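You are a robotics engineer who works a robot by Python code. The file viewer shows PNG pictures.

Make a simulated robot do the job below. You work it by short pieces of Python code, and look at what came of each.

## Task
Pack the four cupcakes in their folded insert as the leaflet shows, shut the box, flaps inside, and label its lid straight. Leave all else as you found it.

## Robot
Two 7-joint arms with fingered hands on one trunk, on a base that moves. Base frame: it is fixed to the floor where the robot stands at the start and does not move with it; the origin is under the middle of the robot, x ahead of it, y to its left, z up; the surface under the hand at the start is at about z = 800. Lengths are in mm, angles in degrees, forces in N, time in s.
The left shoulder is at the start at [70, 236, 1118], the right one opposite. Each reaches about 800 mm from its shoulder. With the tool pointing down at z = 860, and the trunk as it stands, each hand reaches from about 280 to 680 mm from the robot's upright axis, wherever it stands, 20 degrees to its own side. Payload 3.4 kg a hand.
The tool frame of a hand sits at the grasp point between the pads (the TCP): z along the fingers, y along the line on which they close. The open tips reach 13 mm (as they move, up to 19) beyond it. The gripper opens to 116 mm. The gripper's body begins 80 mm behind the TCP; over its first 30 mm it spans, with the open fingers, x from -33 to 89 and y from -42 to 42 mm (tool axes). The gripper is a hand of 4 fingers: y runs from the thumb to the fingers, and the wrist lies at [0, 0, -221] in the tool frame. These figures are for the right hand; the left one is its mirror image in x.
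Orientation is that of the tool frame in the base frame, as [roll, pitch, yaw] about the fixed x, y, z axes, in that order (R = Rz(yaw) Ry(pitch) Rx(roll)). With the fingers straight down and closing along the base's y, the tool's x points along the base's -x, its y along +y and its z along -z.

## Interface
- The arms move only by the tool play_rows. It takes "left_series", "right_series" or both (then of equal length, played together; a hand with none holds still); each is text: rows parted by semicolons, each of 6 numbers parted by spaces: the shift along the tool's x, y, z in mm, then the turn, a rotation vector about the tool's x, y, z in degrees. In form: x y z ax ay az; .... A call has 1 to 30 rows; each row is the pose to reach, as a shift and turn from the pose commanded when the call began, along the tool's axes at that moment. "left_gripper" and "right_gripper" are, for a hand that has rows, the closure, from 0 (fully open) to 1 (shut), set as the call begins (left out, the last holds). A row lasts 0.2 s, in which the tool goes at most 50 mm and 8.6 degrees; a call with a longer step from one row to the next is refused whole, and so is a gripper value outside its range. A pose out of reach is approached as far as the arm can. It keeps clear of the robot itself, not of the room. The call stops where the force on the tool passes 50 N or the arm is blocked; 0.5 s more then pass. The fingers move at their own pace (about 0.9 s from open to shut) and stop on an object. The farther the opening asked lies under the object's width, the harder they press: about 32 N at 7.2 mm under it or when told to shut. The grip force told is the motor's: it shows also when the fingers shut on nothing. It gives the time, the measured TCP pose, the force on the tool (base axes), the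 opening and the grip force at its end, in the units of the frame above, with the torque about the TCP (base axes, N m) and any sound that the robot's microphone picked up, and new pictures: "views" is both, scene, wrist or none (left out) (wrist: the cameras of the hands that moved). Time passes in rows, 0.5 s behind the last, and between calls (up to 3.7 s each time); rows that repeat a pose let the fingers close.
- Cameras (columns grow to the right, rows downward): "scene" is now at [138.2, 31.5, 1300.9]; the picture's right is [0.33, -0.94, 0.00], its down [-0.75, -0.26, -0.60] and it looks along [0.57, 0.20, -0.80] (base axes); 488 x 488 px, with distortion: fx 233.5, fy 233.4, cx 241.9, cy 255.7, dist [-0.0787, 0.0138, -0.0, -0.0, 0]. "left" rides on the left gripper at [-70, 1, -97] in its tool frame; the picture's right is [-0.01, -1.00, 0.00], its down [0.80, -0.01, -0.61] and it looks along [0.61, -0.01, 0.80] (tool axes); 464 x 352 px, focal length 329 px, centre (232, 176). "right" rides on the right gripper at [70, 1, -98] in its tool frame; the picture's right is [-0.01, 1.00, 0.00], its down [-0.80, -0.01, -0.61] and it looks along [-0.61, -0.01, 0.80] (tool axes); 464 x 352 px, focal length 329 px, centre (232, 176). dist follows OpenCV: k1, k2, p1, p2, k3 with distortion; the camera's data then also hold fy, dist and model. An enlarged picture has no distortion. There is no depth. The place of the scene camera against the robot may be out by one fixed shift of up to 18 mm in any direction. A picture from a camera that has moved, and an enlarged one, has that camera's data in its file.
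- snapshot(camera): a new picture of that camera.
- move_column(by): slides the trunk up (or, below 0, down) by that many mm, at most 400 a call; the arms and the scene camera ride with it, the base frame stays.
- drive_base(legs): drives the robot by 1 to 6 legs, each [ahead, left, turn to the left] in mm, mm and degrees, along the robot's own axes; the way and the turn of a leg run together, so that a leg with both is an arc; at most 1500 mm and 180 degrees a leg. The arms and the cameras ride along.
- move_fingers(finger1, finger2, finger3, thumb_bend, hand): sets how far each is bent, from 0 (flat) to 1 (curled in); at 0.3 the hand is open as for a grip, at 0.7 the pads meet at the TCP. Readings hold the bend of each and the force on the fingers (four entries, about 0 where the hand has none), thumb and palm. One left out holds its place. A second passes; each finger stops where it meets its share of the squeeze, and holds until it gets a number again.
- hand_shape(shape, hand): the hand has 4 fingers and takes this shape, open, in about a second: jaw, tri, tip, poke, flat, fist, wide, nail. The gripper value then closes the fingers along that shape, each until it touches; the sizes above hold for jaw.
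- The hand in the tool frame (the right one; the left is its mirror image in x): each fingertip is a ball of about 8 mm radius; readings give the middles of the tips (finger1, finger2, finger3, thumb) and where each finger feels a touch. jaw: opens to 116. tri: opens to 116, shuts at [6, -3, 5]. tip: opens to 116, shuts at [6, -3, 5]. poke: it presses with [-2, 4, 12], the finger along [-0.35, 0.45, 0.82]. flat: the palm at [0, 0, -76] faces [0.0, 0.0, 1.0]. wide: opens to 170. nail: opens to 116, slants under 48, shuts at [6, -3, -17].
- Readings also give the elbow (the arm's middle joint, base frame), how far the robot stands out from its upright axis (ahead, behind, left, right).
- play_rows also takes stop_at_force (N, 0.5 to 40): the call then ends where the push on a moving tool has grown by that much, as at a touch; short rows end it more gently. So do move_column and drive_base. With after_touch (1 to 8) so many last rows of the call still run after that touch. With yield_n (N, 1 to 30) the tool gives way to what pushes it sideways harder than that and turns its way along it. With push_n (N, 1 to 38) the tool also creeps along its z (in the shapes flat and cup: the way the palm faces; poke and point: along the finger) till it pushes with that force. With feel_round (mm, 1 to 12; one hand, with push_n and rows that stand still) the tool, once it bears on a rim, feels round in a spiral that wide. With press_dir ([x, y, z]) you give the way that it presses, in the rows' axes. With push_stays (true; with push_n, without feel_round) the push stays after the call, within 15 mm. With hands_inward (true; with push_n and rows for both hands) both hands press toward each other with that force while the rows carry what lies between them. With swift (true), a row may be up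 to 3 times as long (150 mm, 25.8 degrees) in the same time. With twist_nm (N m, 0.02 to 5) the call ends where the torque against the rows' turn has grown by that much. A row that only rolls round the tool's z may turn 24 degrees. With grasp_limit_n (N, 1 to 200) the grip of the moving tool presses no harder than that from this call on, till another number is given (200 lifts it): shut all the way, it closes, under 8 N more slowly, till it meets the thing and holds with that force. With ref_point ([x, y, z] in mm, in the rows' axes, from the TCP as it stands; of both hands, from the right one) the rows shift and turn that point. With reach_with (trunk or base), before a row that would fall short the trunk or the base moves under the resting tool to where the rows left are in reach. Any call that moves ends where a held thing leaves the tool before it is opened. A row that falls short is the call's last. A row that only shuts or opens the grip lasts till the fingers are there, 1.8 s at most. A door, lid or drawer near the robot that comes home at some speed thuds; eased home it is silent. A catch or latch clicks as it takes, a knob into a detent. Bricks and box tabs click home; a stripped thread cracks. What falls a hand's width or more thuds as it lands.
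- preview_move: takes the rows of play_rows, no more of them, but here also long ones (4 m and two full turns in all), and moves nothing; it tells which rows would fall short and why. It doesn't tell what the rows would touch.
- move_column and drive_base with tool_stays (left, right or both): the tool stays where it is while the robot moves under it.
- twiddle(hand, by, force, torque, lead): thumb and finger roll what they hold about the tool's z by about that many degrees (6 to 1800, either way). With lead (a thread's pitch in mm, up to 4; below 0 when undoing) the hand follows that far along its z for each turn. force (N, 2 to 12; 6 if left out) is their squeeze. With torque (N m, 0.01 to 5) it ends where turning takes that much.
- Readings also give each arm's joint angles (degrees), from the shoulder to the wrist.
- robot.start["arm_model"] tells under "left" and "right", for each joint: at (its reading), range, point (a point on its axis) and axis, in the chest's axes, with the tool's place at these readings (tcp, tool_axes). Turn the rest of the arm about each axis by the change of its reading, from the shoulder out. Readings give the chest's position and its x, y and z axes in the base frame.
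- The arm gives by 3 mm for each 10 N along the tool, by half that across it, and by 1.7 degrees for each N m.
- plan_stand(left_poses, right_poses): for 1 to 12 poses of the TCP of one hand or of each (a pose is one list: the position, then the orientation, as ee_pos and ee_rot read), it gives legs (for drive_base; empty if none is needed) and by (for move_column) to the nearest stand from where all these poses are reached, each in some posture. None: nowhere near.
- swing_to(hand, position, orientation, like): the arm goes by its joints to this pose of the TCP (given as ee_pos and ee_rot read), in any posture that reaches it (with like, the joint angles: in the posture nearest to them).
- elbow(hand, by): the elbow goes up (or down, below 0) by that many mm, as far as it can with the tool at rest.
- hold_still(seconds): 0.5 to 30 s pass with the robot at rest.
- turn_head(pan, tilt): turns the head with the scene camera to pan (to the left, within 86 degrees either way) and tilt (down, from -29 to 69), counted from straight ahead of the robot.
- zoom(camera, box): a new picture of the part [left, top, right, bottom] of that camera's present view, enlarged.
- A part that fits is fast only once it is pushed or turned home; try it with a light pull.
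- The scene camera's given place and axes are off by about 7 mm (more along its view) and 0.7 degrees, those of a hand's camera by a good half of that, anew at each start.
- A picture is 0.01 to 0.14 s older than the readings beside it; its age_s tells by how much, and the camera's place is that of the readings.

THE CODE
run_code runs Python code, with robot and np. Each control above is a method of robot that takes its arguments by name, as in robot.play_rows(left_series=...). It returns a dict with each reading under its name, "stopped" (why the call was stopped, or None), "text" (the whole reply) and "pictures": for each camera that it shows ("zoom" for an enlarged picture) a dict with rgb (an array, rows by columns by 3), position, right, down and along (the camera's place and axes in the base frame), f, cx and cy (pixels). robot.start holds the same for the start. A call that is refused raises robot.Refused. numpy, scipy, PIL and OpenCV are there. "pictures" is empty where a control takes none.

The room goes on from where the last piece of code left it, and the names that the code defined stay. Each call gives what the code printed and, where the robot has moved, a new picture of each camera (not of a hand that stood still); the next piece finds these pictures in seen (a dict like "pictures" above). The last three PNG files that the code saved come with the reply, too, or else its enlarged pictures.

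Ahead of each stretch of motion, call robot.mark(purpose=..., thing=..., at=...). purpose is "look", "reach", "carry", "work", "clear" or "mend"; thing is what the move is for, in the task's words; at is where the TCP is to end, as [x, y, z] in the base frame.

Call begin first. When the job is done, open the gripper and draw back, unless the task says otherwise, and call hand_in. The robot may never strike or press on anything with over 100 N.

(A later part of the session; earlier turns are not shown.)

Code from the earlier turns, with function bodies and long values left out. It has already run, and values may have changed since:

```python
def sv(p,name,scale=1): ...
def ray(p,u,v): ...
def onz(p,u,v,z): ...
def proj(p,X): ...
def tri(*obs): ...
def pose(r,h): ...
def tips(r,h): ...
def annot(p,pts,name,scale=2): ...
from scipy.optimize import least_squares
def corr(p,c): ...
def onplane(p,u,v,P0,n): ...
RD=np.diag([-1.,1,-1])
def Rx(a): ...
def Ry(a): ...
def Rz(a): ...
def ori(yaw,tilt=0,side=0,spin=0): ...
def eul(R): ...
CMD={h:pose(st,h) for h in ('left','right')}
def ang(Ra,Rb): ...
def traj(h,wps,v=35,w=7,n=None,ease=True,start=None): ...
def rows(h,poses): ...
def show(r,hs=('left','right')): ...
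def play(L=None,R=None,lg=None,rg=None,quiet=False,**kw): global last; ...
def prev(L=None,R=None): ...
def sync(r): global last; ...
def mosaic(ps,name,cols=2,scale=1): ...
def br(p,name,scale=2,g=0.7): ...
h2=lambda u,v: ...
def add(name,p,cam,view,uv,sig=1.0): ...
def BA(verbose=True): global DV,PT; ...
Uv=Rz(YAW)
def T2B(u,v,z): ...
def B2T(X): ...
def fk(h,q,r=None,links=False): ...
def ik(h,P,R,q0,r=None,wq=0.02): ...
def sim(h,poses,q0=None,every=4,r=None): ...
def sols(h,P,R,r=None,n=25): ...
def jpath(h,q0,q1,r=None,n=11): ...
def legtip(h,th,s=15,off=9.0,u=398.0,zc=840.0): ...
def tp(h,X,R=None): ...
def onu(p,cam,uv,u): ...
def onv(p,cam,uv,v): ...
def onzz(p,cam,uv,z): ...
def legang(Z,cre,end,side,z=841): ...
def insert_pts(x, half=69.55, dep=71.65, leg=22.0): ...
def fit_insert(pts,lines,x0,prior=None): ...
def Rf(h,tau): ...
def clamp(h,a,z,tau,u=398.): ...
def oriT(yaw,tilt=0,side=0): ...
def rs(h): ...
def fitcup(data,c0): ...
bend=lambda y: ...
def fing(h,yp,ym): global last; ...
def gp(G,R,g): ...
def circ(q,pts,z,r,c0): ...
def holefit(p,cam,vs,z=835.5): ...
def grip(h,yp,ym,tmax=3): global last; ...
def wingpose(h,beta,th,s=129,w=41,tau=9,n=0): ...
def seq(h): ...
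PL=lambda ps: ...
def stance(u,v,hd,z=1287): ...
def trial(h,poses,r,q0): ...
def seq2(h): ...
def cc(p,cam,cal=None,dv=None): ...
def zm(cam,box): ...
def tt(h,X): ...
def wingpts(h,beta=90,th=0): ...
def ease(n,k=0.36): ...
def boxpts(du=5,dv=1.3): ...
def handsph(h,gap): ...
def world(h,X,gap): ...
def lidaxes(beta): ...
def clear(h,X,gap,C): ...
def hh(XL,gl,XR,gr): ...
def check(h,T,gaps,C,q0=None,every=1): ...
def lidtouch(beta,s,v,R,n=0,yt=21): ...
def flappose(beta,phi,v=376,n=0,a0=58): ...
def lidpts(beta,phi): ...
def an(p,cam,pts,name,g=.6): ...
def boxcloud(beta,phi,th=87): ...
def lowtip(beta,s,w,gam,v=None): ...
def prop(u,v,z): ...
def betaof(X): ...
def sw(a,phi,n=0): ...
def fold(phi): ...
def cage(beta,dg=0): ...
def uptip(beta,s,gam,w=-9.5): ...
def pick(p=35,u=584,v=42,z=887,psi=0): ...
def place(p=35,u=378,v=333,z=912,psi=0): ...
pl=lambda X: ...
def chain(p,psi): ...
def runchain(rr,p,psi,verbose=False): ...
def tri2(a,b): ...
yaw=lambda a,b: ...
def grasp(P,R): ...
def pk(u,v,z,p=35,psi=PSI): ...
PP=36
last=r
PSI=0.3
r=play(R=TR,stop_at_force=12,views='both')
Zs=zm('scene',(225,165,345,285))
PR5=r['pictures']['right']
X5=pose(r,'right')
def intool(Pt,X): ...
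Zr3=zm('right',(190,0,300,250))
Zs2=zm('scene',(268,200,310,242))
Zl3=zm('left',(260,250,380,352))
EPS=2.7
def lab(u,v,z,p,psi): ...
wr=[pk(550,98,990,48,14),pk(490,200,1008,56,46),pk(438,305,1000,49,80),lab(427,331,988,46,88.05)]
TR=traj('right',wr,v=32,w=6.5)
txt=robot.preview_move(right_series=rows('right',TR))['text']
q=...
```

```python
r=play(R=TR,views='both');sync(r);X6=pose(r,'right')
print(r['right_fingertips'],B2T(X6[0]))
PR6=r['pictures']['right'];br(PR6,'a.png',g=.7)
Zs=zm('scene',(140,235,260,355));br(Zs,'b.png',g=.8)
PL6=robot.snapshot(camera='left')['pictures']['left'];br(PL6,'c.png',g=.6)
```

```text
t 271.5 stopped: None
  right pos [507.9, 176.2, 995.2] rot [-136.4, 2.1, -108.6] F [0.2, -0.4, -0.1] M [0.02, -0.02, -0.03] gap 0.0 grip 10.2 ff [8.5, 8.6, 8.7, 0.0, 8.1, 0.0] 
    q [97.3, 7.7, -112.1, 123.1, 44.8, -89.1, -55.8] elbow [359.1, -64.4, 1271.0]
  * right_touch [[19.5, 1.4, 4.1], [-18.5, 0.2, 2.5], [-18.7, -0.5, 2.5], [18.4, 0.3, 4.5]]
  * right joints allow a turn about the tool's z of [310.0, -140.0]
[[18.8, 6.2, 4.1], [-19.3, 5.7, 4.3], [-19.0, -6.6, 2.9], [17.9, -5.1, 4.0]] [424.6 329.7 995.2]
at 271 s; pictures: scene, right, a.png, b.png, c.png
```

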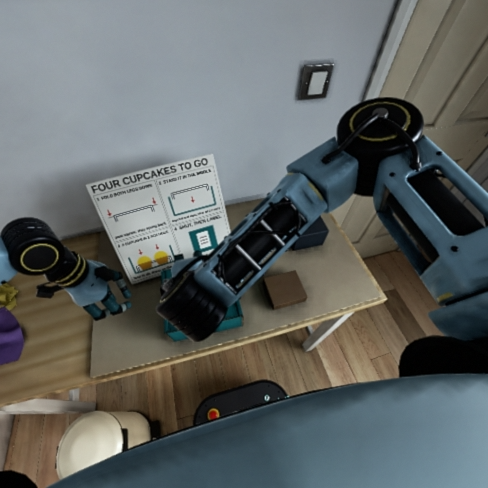

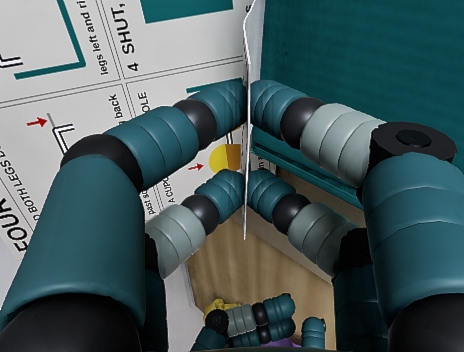

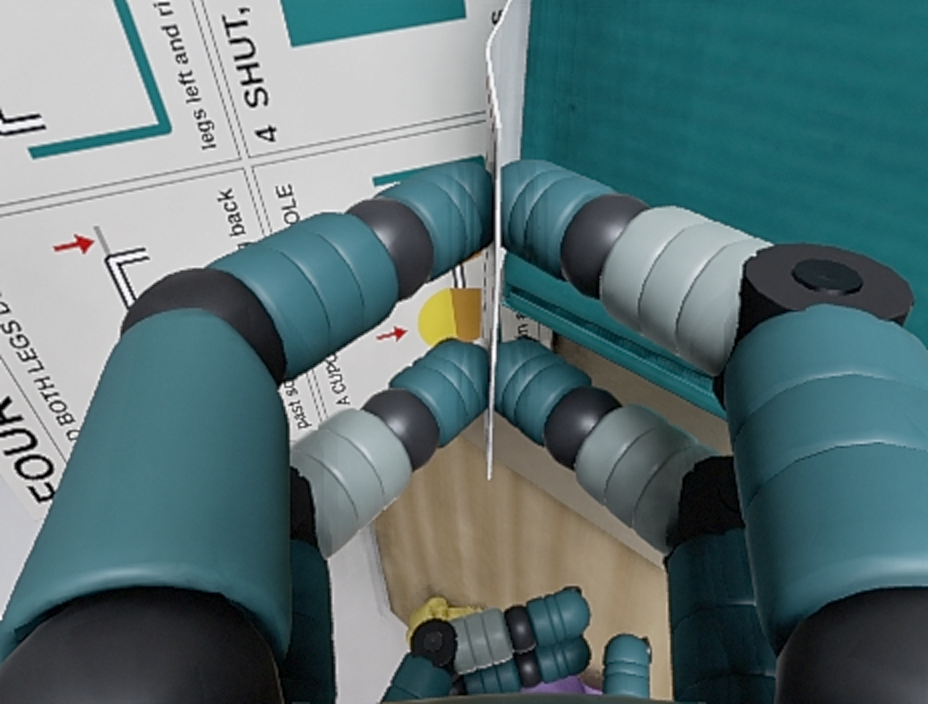

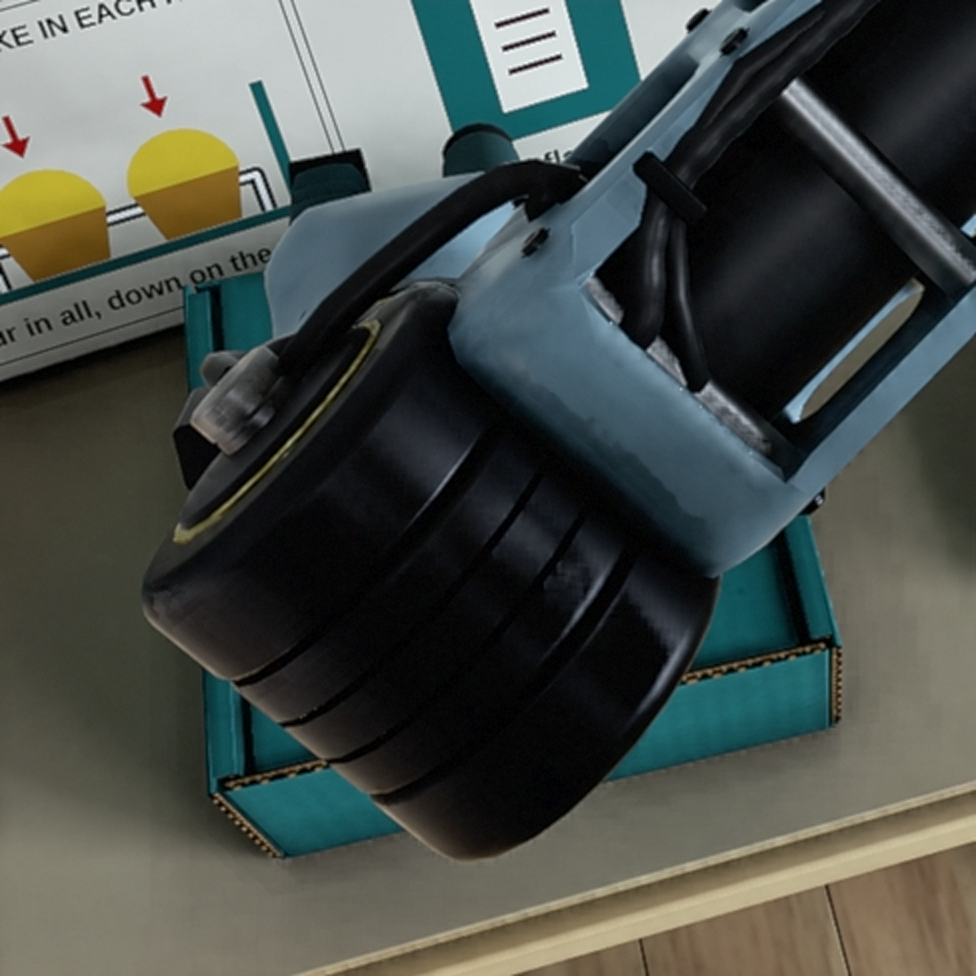

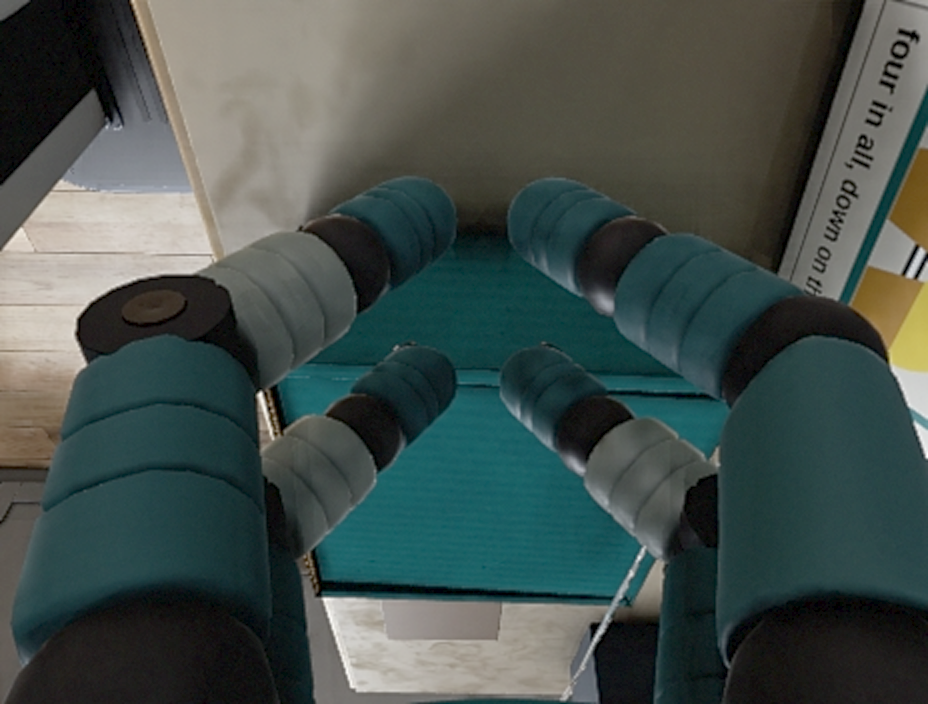

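```python
LW,LN=76.3,113.5
def labpt(k,a,b):
    x0,y0,z0,eps,al,th,hh_=k[:7]
    R=Ry(eps)@Rx(-al);t=np.radians(th)
    p=np.array([b,0,a]) if a<=hh_ else np.array([b,(a-hh_)*np.sin(t),hh_+(a-hh_)*np.cos(t)])
    return np.array([x0,y0,z0])+R@p
def px(p,cam,P,dv=None):
    u,v=proj(cc(p,cam,dv=dv),P);return np.array([(u+.5)*2,(v+.5)*2])
def dline(q,A,B): d=(B-A)/np.linalg.norm(B-A);return (q-A)[0]*d[1]-(q-A)[1]*d[0]
def resid(k):
    W=lambda a,b,X=X5:X[0]+X[1]@labpt(k,a,b);dv=np.r_[k[7:10],0,0,0];w=LW/2;o=[]
    for a,b,uv in[(0,w,(298,460)),(LN,w,(810,763)),(LN,-w,(592,356))]: o+=list((px(Zs2,'S',W(a,b),dv)-uv)/4)
    o.append(dline(np.array([130,140.]),px(Zs2,'S',W(0,w),dv),px(Zs2,'S',W(0,-w),dv))/4)
    o.append(dline(np.array([406,207.]),px(Zs2,'S',W(k[6],-w),dv),px(Zs2,'S',W(LN,-w),dv))/4)
    o.append(dline(np.array([450,508.]),px(Zs2,'S',W(0,w),dv),px(Zs2,'S',W(k[6],w),dv))/4)
    o.append(dline(np.array([570,582.]),px(Zs2,'S',W(k[6],w),dv),px(Zs2,'S',W(LN,w),dv))/4)
    for a,b,uv in[(0,w,(502,127)),(0,-w,(489,477)),(k[6],w,(487,42))]: o+=list((px(PR5,'R',W(a,b))-uv)/2.5)
    o+=list(k[7:10]/5)+[k[1]/2]
    return np.array(o)
s_=least_squares(resid,np.array([0,0,-14,2.5,0,13,37,0,0,0.]));K=s_.x;print(K,np.round(s_.fun,1))
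J=s_.jac;print('sd',np.sqrt(np.diag(np.linalg.inv(J.T@J))))
for a,b in[(0,38),(0,-38),(K[6],38),(K[6],-38),(LN,38),(LN,-38)]: print(a,b,B2T(X6[0]+X6[1]@labpt(K,a,b)))
Zl4=zm('left',(250,240,370,352))
an(Zl4,'L',[X6[0]+X6[1]@labpt(K,a,b) for a,b in[(LN,38),(LN,0),(LN,-38),(90,-38),(70,-38),(90,38),(70,38)]],'a.png')
print('box by left cam FR',onzz(PL6,'L',(318,594),889.8),'BR',onzz(PL6,'L',(628,603),889.8),' right cam BL',onzz(PR6,'R',(504,306),889.8),onzz(PR6,'R',(722,415),889.8))
```

```text
[-3.7  1.4 -6.8  4.7 -1.8 12.3 36.4 -2.4 -3.9 -3.3] [ 0.1 -1.1  2.3 -1.5 -1.4  1.8 -0.2  2.7  0.3 -1.6 -0.5  0.   1.2  0.2 -0.6 -0.1 -0.5 -0.8 -0.7  0.7]
sd [0.6 0.3 1.1 0.3 0.7 0.9 1.8 1.8 2.2 3. ]
0 38 [ 416.8  295.3 1000.1]
0 -38 [421.  371.2 998.4]
36.43545343847508 38 [442.7 293.3 974.6]
36.43545343847508 -38 [446.8 369.2 972.9]
113.5 38 [484.7 289.6 910.1]
113.5 -38 [488.8 365.4 908.3]
box by left cam FR [336.8 246.4 889.8] BR [504.5 239.5 889.8]  right cam BL [510.  423.9 889.8] [411.1 424.7 889.8]
at 271 s; pictures: a.png
```

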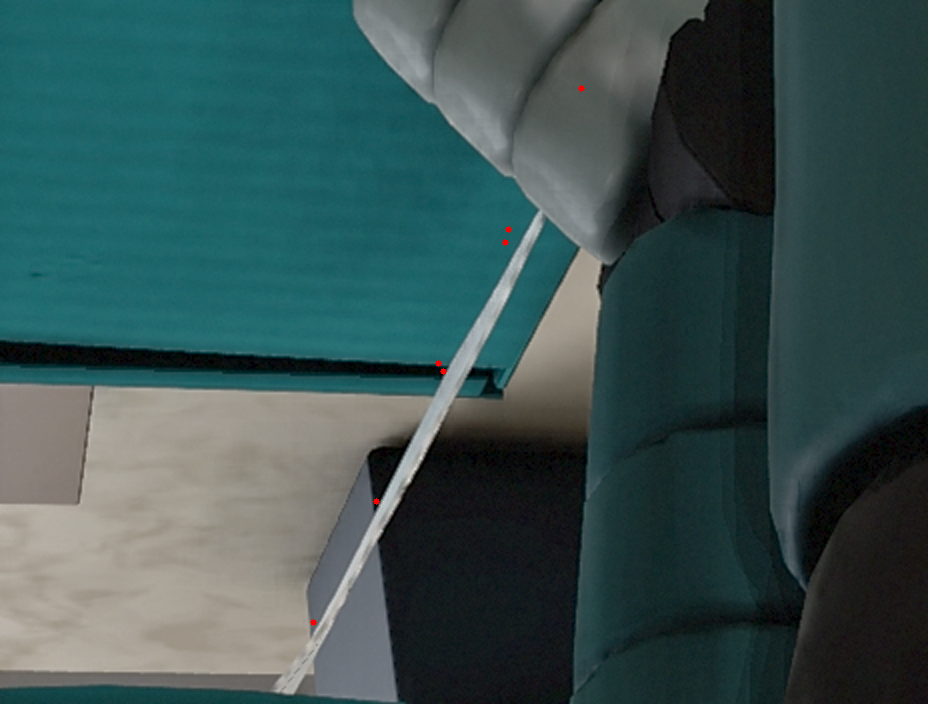

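```python
K2=np.array([-2.6,0.8,-8,3.6,-1,12.3,36.5]);BY=-1.95;LC=np.array([423.5,332.3])
eb=np.array([np.cos(np.radians(BY)),np.sin(np.radians(BY)),0]);el=np.array([-eb[1],eb[0],0])
Fp=np.r_[LC,890.6]+eb*LN/2;Lb=LN-K2[6]
def lay(gam,p,dz=0):
    g=np.radians(gam);kink=Fp+Lb*(-np.cos(g)*eb+np.sin(g)*np.array([0,0,1.]))+[0,0,dz]
    Rl=Uv@Rz(90+BY)@Rx(-(90-p))@RD;R=Rl@(Ry(K2[3])@Rx(-K2[4])).T
    return (Uv@kink-R@labpt(K2,K2[6],0),R)
print(B2T(lay(58,46,18)[0]),B2T(CMD['right'][0]),B2T(lay(0,44)[0]))
wr=[lay(58,46,8),lay(57,46,0)]+[lay(g,46-2*(57-g)/57) for g in(50,40,30,20,10)]+[lay(0,44)]
TR=traj('right',wr,v=9,w=4);n=len(TR);print(n)
RLp=oriT(90+BY,-10,-8)
def lpress(u,v,z,R=RLp): return (T2B(u,v,z)-R@np.array([0,0,4.7]),R)
hov=lpress(462,385,950)
TL=traj('left',[lpress(450,470,975,oriT(89,-6,-8)),lpress(468,425,970),hov],n=n)
print([round(hh(a,8,b,0)) for a,b in zip(TL,TR)],hh(lpress(452,331,898.5),8,TR[-1],0),hh(lpress(458,331,898.5),8,TR[-1],0))
Cs=boxcloud(0,90);print(clear('right',TR[-1],0,Cs))
prev(L=TL,R=TR)
```

```text
[420.2 330.3 994.7] [424.6 329.7 995.2] [383.3 331.6 910.8]
14
[99, 102, 100, 95, 93, 85, 75, 66, 61, 57, 52, 47, 42, 38] 10.4685190046469 16.17201542406432
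{'lid': 2, 'flap': 6, 'wingl': 62, 'wingr': 43, 'walls': 8}
every row is in reach
left fingertips at the last pose, as now bent (base frame): [[555.0, 237.0, 949.0], [543.0, 202.0, 955.0], [565.0, 193.0, 950.0], [577.0, 229.0, 945.0]]
right fingertips at the last pose, as now bent (base frame): [[463.0, 175.0, 901.0], [474.0, 211.0, 903.0], [482.0, 208.0, 912.0], [470.0, 173.0, 909.0]]
at 271 s; pictures: scene
```

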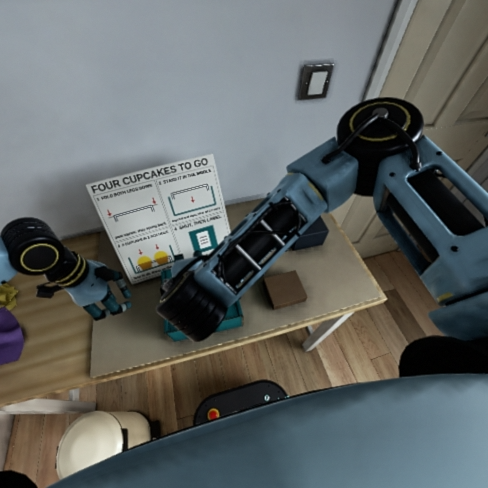

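```python
robot.mark(purpose='carry',thing='the label',at=[float(x) for x in TR[-1][0]])
r=play(L=TL,R=TR,lg=0.95,views='both');X7=pose(r,'right')
print(B2T(X7[0]),B2T(TR[-1][0]),r['right_fingertips'])
PR7,PL7=r['pictures']['right'],r['pictures']['left']
tg=[Uv@(np.r_[LC,890]+a*eb+b*el) for a in(LN/2,0,LN/2-Lb) for b in(LW/2,-LW/2)]
an(PR7,'R',tg,'a.png',.7);an(PL7,'L',tg,'b.png',.6)
Zs=zm('scene',(140,235,260,355));an(Zs,'S',tg,'c.png',.8)
```

```text
t 275.2 stopped: None
  left pos [560.9, 215.5, 952.5] rot [169.9, -8.3, -109.2] F [-0.5, 0.5, -0.2] M [0.02, -0.02, -0.02] gap 6.3 grip 0.1 ff [0.0, 0.1, 0.1, 0.0, 0.1, 0.0] 
    q [97.2, 30.7, -111.9, 94.5, 108.6, -69.5, -123.9] elbow [527.0, 513.5, 1268.0]
  right pos [471.0, 191.0, 909.0] rot [-134.7, 2.4, -108.2] F [0.0, 0.6, 0.7] M [-0.03, -0.01, -0.03] gap 0.0 grip 10.4 ff [8.2, 8.5, 8.8, 0.0, 8.4, 0.1] 
    q [86.5, -0.8, -123.9, 119.4, 32.2, -91.9, -44.6] elbow [371.8, -28.7, 1213.6]
  * right_touch [[18.9, 0.2, 3.1], [-19.1, -0.5, 3.6], [-18.8, 0.2, 3.8], [18.2, 0.1, 3.8]]
  * left joints allow a turn about the tool's z of [50.0, -310.0]
  * right joints allow a turn about the tool's z of [310.0, -100.0]
[384.9 331.9 909. ] [383.3 331.6 910.8] [[18.5, 5.6, 3.3], [-18.8, 5.4, 2.6], [-19.0, -6.6, 2.9], [17.9, -5.1, 4.0]]
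at 275 s; pictures: scene, right, left, a.png, b.png, c.png
```

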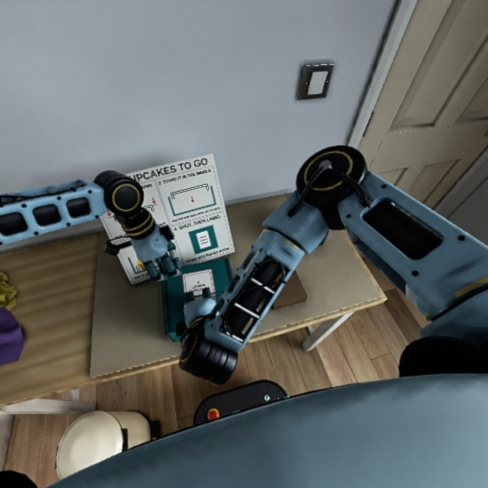

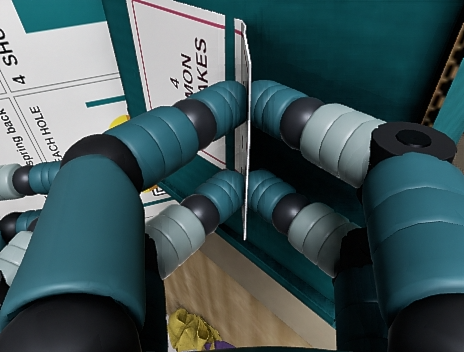

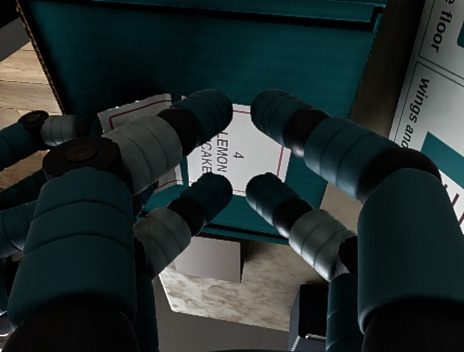

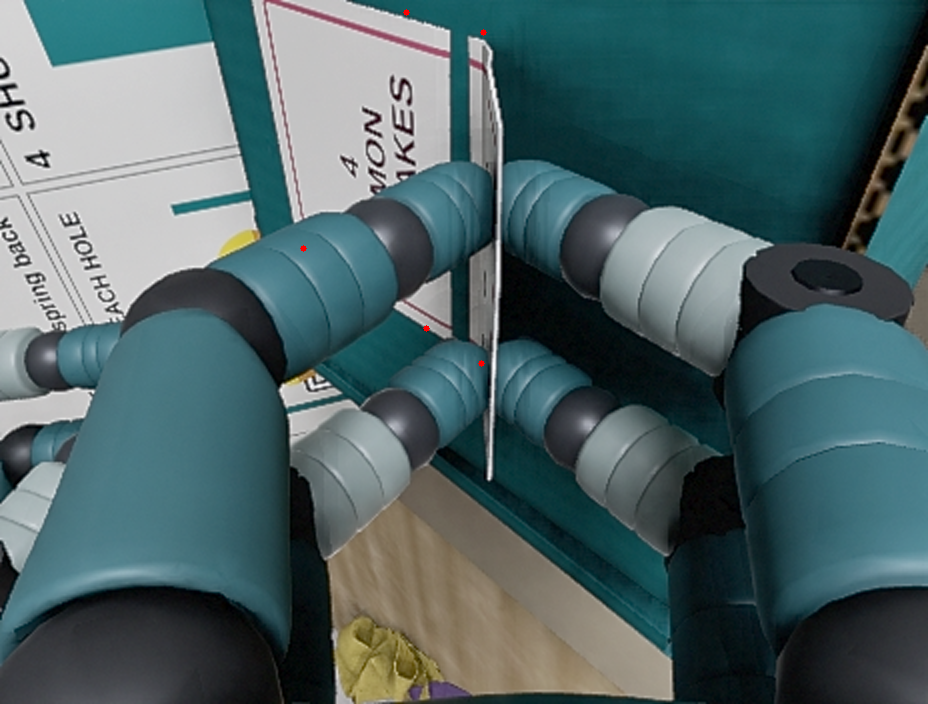

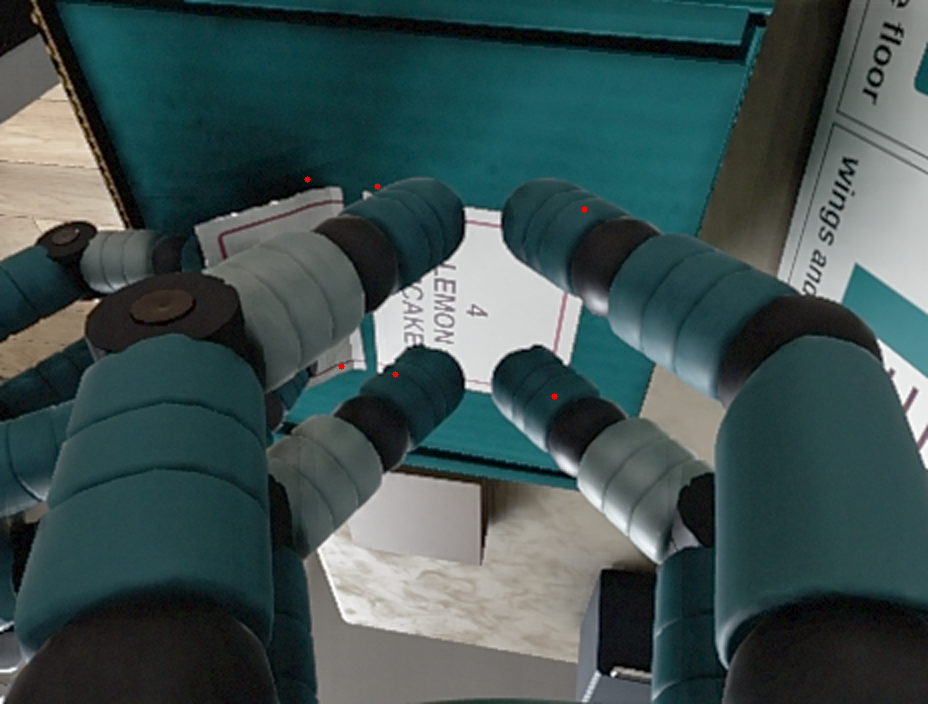

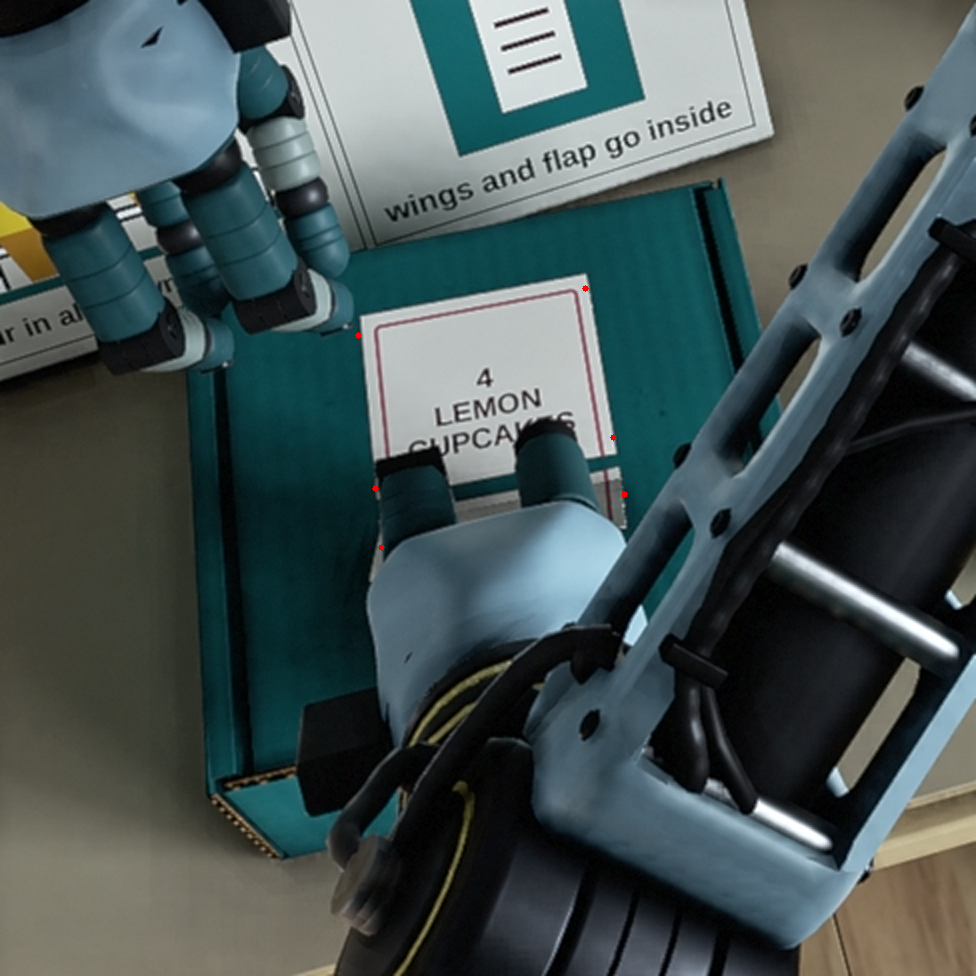

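```python
Zs3=zm('scene',(175,250,235,310));br(Zs3,'a.png',g=.8)
f=lambda uv,z=890.5:onzz(Zs,'S',uv,z)
A,B,C=f((361,316)),f((585,274)),f((615,453));D=f((374,470))
print(A,B,C,D,'far edge',yaw(B,A)-90,'right edge',yaw(C,B),'left edge',yaw(D,A))
b1,b2,b3,b4=f((352,252)),f((692,187)),f((209,795)),f((188,380));print(b1,b2,'lid back edge',yaw(b2,b1)-90,'left wall',yaw(b3,b4),'slot R',f((697,192)),f((730,370)),yaw(f((730,370)),f((697,192))),'slot L',f((226,400)),f((253,765)),yaw(f((253,765)),f((226,400))))
g_=lambda uv:onzz(PR7,'R',uv,890.5)
print('R cam: label right edge',g_((350,0)),g_((450,29)),yaw(g_((450,29)),g_((350,0))),'far edge',yaw(g_((253,0)),g_((292,215)))-90,'lid back',yaw(g_((205,0)),g_((258,230)))-90,g_((253,0)),g_((205,0)))
```

```text
[487.8 366.4 890.5] [483.8 291.  890.5] [416.1 294.6 890.5] [430.7 369.5 890.5] far edge -3.075264210734744 right edge -3.0389176993757796 left edge -3.187669689530126
[513.7 366.1 890.5] [508.5 248.1 890.5] lid back edge -2.548927479737614 left wall -1.8880251564696247 slot R [506.  246.9 890.5] [435.1 252.3 890.5] -4.313493547450421 slot L [468.3 412.7 890.5] [347.3 415.5 890.5] -1.3569214212866063
R cam: label right edge [438.8 294.1 890.5] [409.6 295.4 890.5] -2.567270908377232 far edge -4.124781842231826 lid back -3.4896357858592495 [478.7 298.7 890.5] [504.6 301.7 890.5]
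at 275 s; pictures: a.png
```

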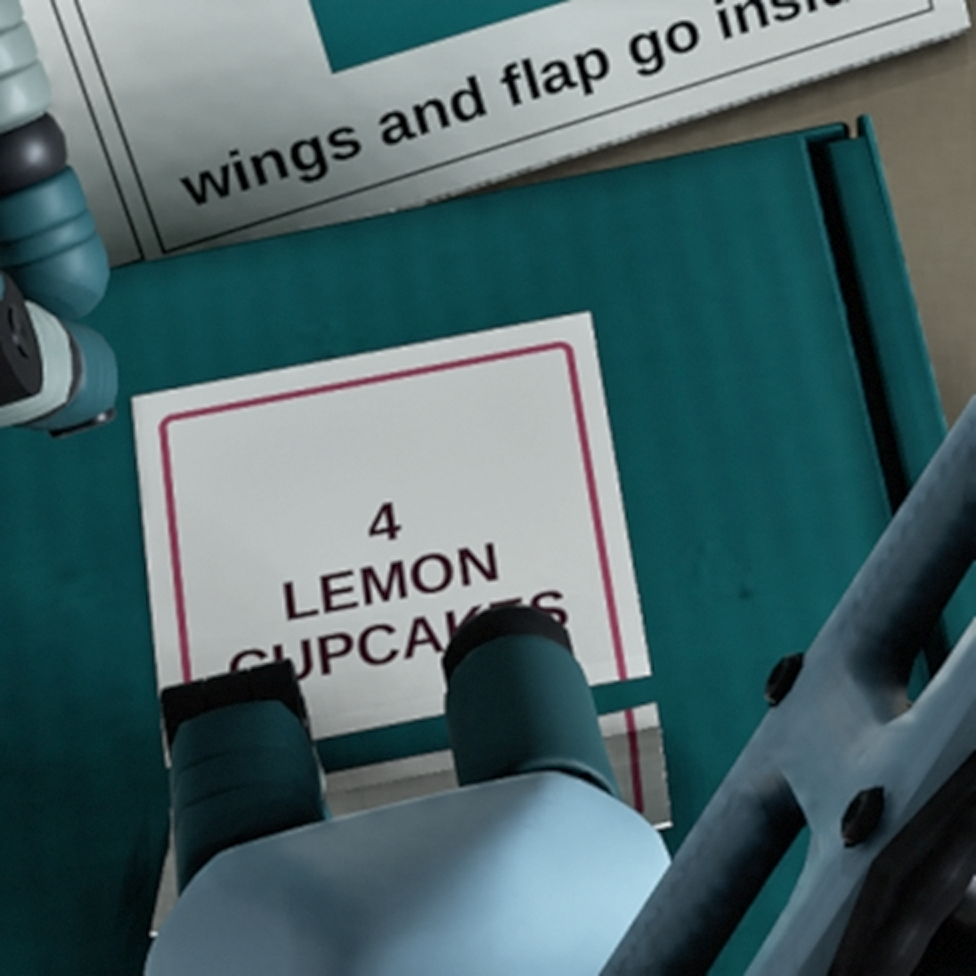

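```python
CMD['left']=pose(r,'left')
RL2=oriT(90+BY,-8,0)
TL=traj('left',[lpress(461,345,925,oriT(90+BY,-9,-2)),lpress(460,331,906,RL2)],v=18,ease=False)
T2=[lpress(460,331,z,RL2) for z in(902,900,898.5,897,895.5,894,892.5)]
print(round(hh(T2[2],6,X7,0)));prev(L=TL+T2)
robot.mark(purpose='work',thing='the label on the lid',at=[float(x) for x in T2[2][0]])
r=play(L=TL,quiet=True)
CMD['left']=pose(r,'left')
r=play(L=T2,stop_at_force=6,views='both')
X=pose(r,'left');print([B2T(X[0]+X[1]@np.array(t)) for t in r['left_fingertips']],r['right_contact_force'])
Zs3=zm('scene',(155,235,255,335));br(Zs3,'a.png',g=.8)
br(robot.snapshot(camera='right')['pictures']['right'],'b.png',g=.7)
```

```text
14
every row is in reach
left fingertips at the last pose, as now bent (base frame): [[539.0, 188.0, 897.0], [525.0, 152.0, 897.0], [546.0, 144.0, 894.0], [559.0, 180.0, 893.0]]
t 278.1 stopped: stopped in row 4 (left hand): the force on the tool changed by as much as was asked; the commanded pose now lies on the row's line, as far along as the tool got
  left pos [542.2, 166.1, 905.9] rot [172.3, -0.1, -110.6] F [0.0, 0.4, 1.9] M [0.04, 0.0, 0.03] gap 5.5 grip 0.0 ff [0.0, 0.0, 0.3, 0.0, 1.5, 0.1] 
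    q [92.4, 14.1, -114.7, 84.5, 102.5, -69.2, -116.0] elbow [526.5, 436.3, 1245.0]
  * left_touch [None, None, None, [-20.6, -11.0, 13.5]]
  * right_touch [[19.4, 0.2, 2.7], [-19.7, 0.5, 2.9], [-18.9, -0.6, 4.4], [17.5, 0.1, 4.0]]
  * left joints allow a turn about the tool's z of [50.0, -300.0]
  * stopped in row 4 (left hand) the force on the tool changed by as much as was asked; the commanded pose now lies on the row's line, as far along as the tool got
[array([449.3, 350. , 902.9]), array([448.4, 312. , 903.3]), array([469.5, 311.8, 899. ]), array([471.3, 349.6, 898.9])] [0.4, 0.1, 1.4]
at 278 s; pictures: scene, left, a.png, b.png
```

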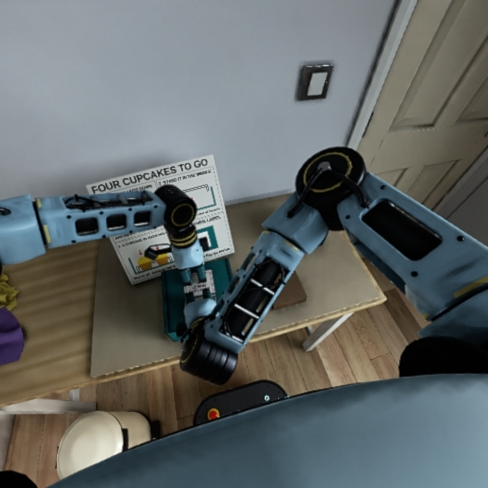

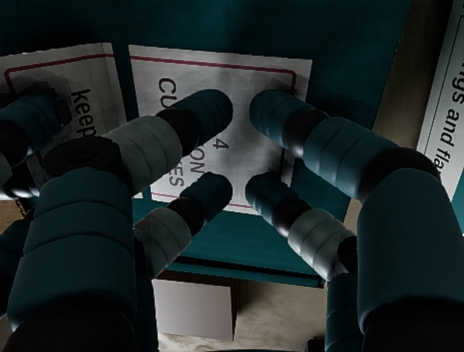

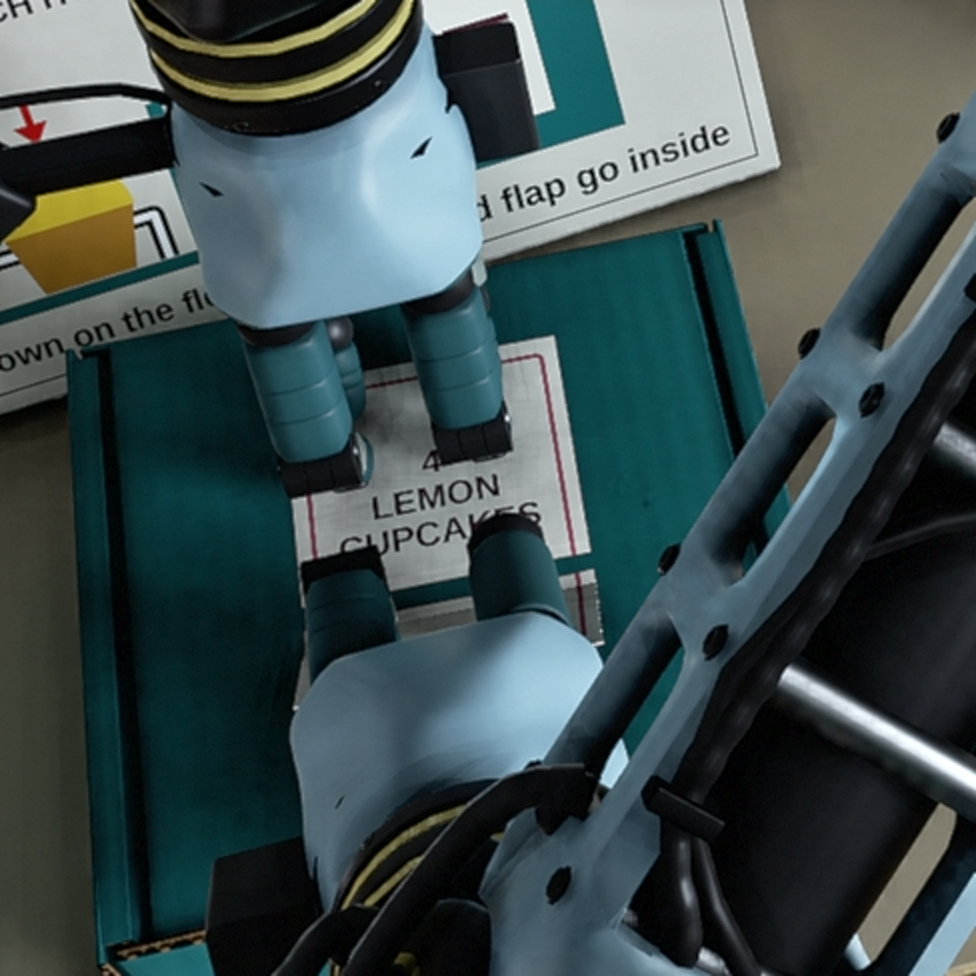

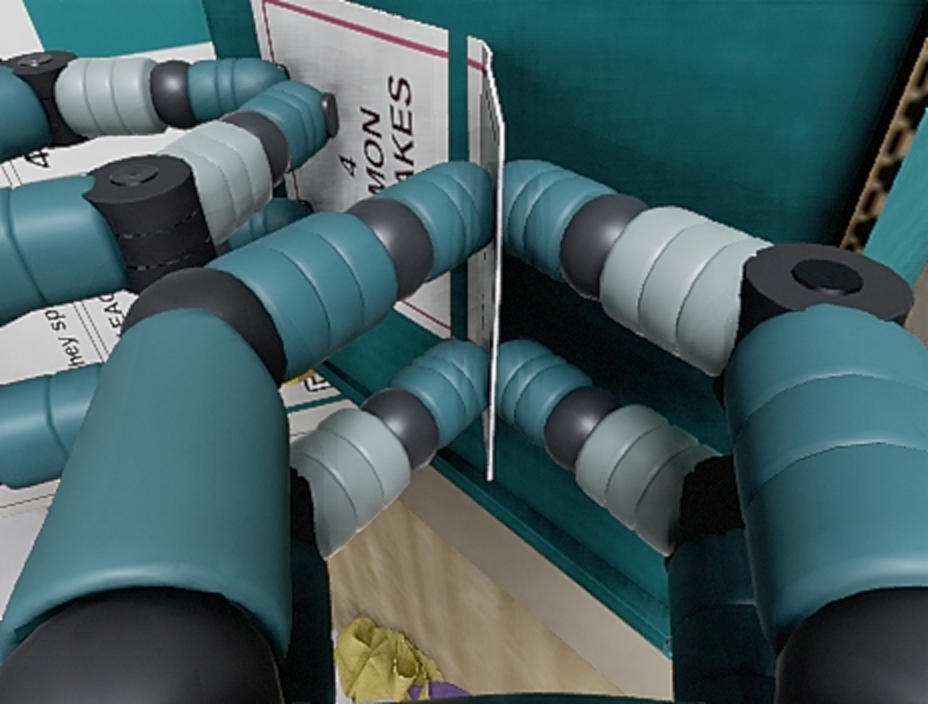

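```python
sync(r);P0,R0=CMD['right']
o=lambda du,dv,dz,R=None:(P0+Uv@np.array([du,dv,dz],float),R0 if R is None else R)
TR=[o(-1,0,2.5),o(-5,0,5.5),o(-14,0,7.5),o(-27,0,10)]
TR+=traj('right',[o(-52,-10,22),(T2B(315,235,975),oriT(62,30,0)),(T2B(320,150,1000),oriT(40,15,0))],start=TR[-1],v=32,w=7,ease=False)
TL=[(CMD['left'][0]-[0,0,1.0],CMD['left'][1])]*len(TR)
print(len(TR),[clear('right',X,14,Cs)['walls'] for X in TR],[round(hh(TL[0],6,X,14)) for X in TR]);prev(L=TL,R=TR)
robot.mark(purpose='clear',thing='the label',at=[float(x) for x in TR[-1][0]])
r=play(L=TL,R=TR,rg=0.87,views='both')
Zs3=zm('scene',(145,245,255,355));br(Zs3,'a.png',g=.8)
br(robot.snapshot(camera='left')['pictures']['left'],'b.png',g=.6)
```

```text
14 [6, 8, 8, 9, 19, 33, 45, 55, 63, 74, 82, 93, 107, 122] [11, 14, 23, 35, 58, 66, 69, 74, 83, 97, 112, 127, 141, 156]
right hand would fall short: row 5, 6, 7, 8, 9, 10, 11, 12, 13, 14 (row 5: the arm would meet the robot's body; short by 14.0 mm and 0.0 degrees; the last pose is in reach with the trunk moved by 150.0 mm; with reach_with the robot looks for a place from which the rows are in reach)
left fingertips at the last pose, as now bent (base frame): [[538.0, 188.0, 902.0], [524.0, 153.0, 902.0], [544.0, 145.0, 898.0], [558.0, 181.0, 898.0]]
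right fingertips at the last pose, as now bent (base frame): [[332.0, 38.0, 993.0], [366.0, 52.0, 1000.0], [370.0, 41.0, 1002.0], [337.0, 27.0, 994.0]]
t 279.8 stopped: None
  left pos [541.8, 167.1, 904.8] rot [172.4, -0.3, -110.6] F [0.5, -0.1, 2.0] M [-0.04, -0.03, -0.01] gap 6.2 grip 0.1 ff [0.0, 0.0, 2.6, 0.0, 0.1, 0.0] 
    q [92.3, 14.4, -114.7, 84.9, 102.4, -69.1, -115.9] elbow [526.6, 437.6, 1248.9]
  right pos [429.4, 198.8, 924.0] rot [-134.8, 2.4, -108.2] F [1.3, 0.5, -0.6] M [-0.02, -0.04, -0.02] gap 17.4 grip 0.1 ff [0.0, 0.5, 0.1, 0.0, 0.0, 0.0] 
    q [85.3, -2.8, -122.8, 125.7, 33.2, -99.6, -40.6] elbow [374.6, -16.6, 1211.2]
  * left_touch [None, None, [15.8, -10.5, 13.5], None]
  * right_touch [None, [-24.3, 12.6, 4.4], None, None]
  * right hand out of reach, approached as far as the arm can row 5 (row 5: the arm would meet the robot's body; short by 12.0 mm and 0.0 degrees)
  * left joints allow a turn about the tool's z of [50.0, -300.0]
  * right joints allow a turn about the tool's z of [290.0, -100.0]
at 280 s; pictures: scene, right, a.png, b.png
```

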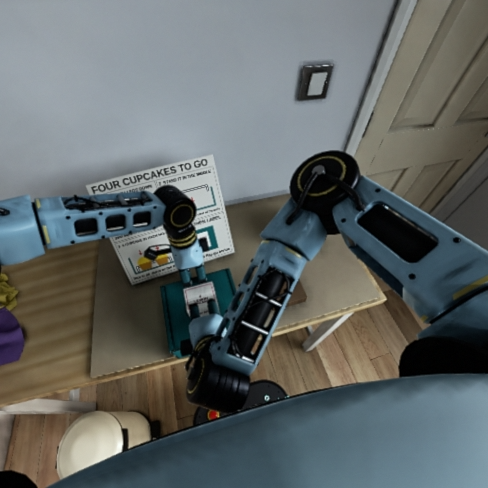

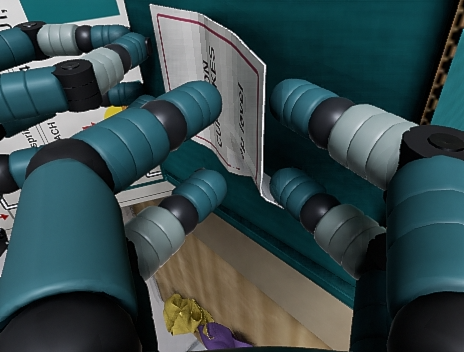

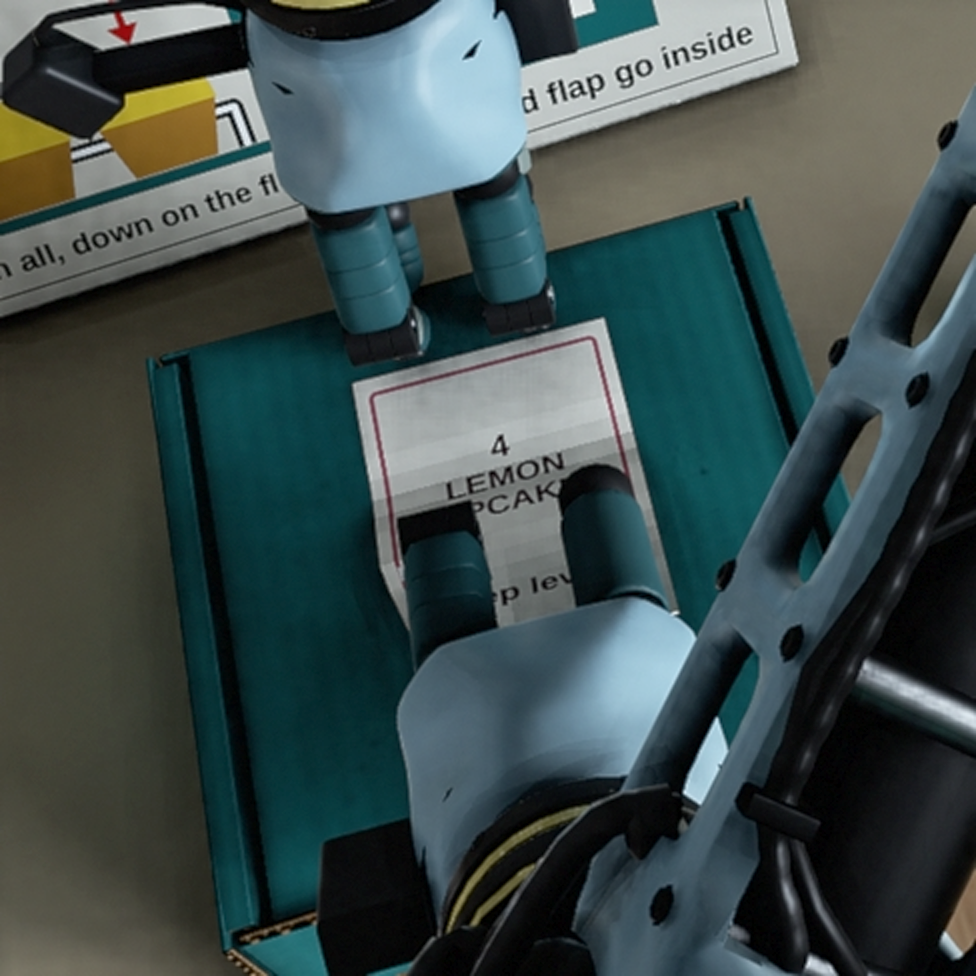

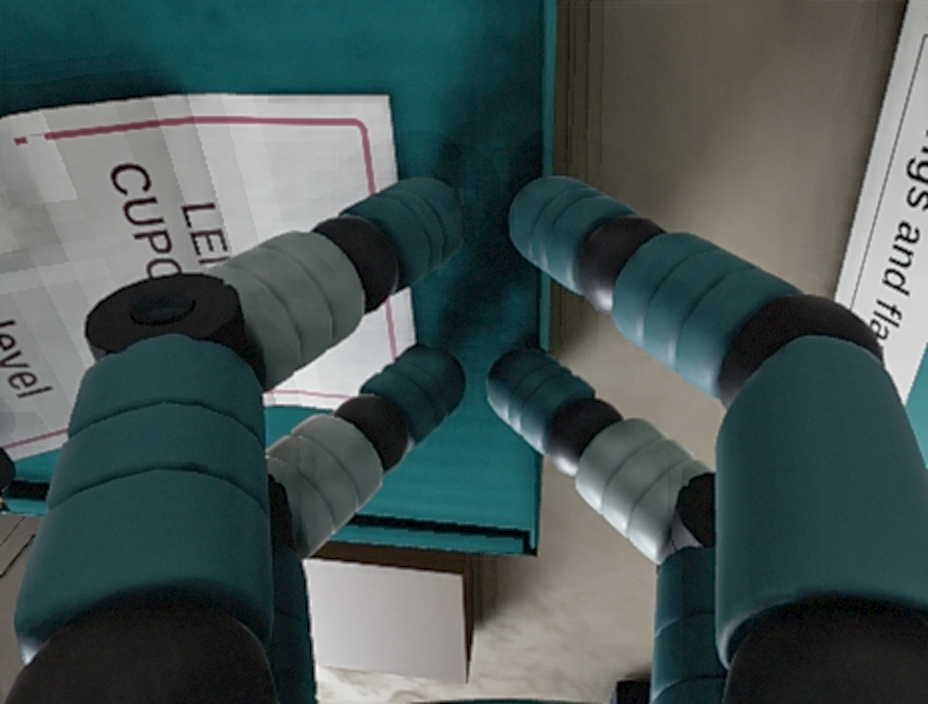

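```python
sync(r);X8=pose(r,'right')
print('right tips',[B2T(X8[0]+X8[1]@np.array(t)) for t in r['right_fingertips']],r['right_fingertips'])
f=lambda uv,z=889.8:onzz(Zs3,'S',uv,z)
print('BL',f((147,360)),'BR',f((750,197)),'FL',f((224,952)),'label far',f((352,382),890.5),f((605,319),890.5))
Zr8=zm('right',(200,130,330,230));br(Zr8,'a.png',g=.6)
Zr9=zm('right',(130,0,400,205));br(Zr9,'b.png',g=.6)
Zs8=zm('scene',(120,290,260,430));br(Zs8,'c.png',g=.7)
```

```text
right tips [array([334.2, 307.7, 909.4]), array([334. , 345. , 908.2]), array([356.4, 344.6, 932.5]), array([356.6, 307.8, 931.7])] [[18.8, 16.1, 3.4], [-18.4, 18.0, 5.4], [-18.8, -15.0, 4.2], [18.0, -15.5, 3.6]]
BL [470.8 429.  889.8] BR [477.7 242.3 889.8] FL [297.3 422.5 889.8] label far [446.8 370.9 890.5] [447.3 294.6 890.5]
at 280 s; pictures: a.png, b.png, c.png
```

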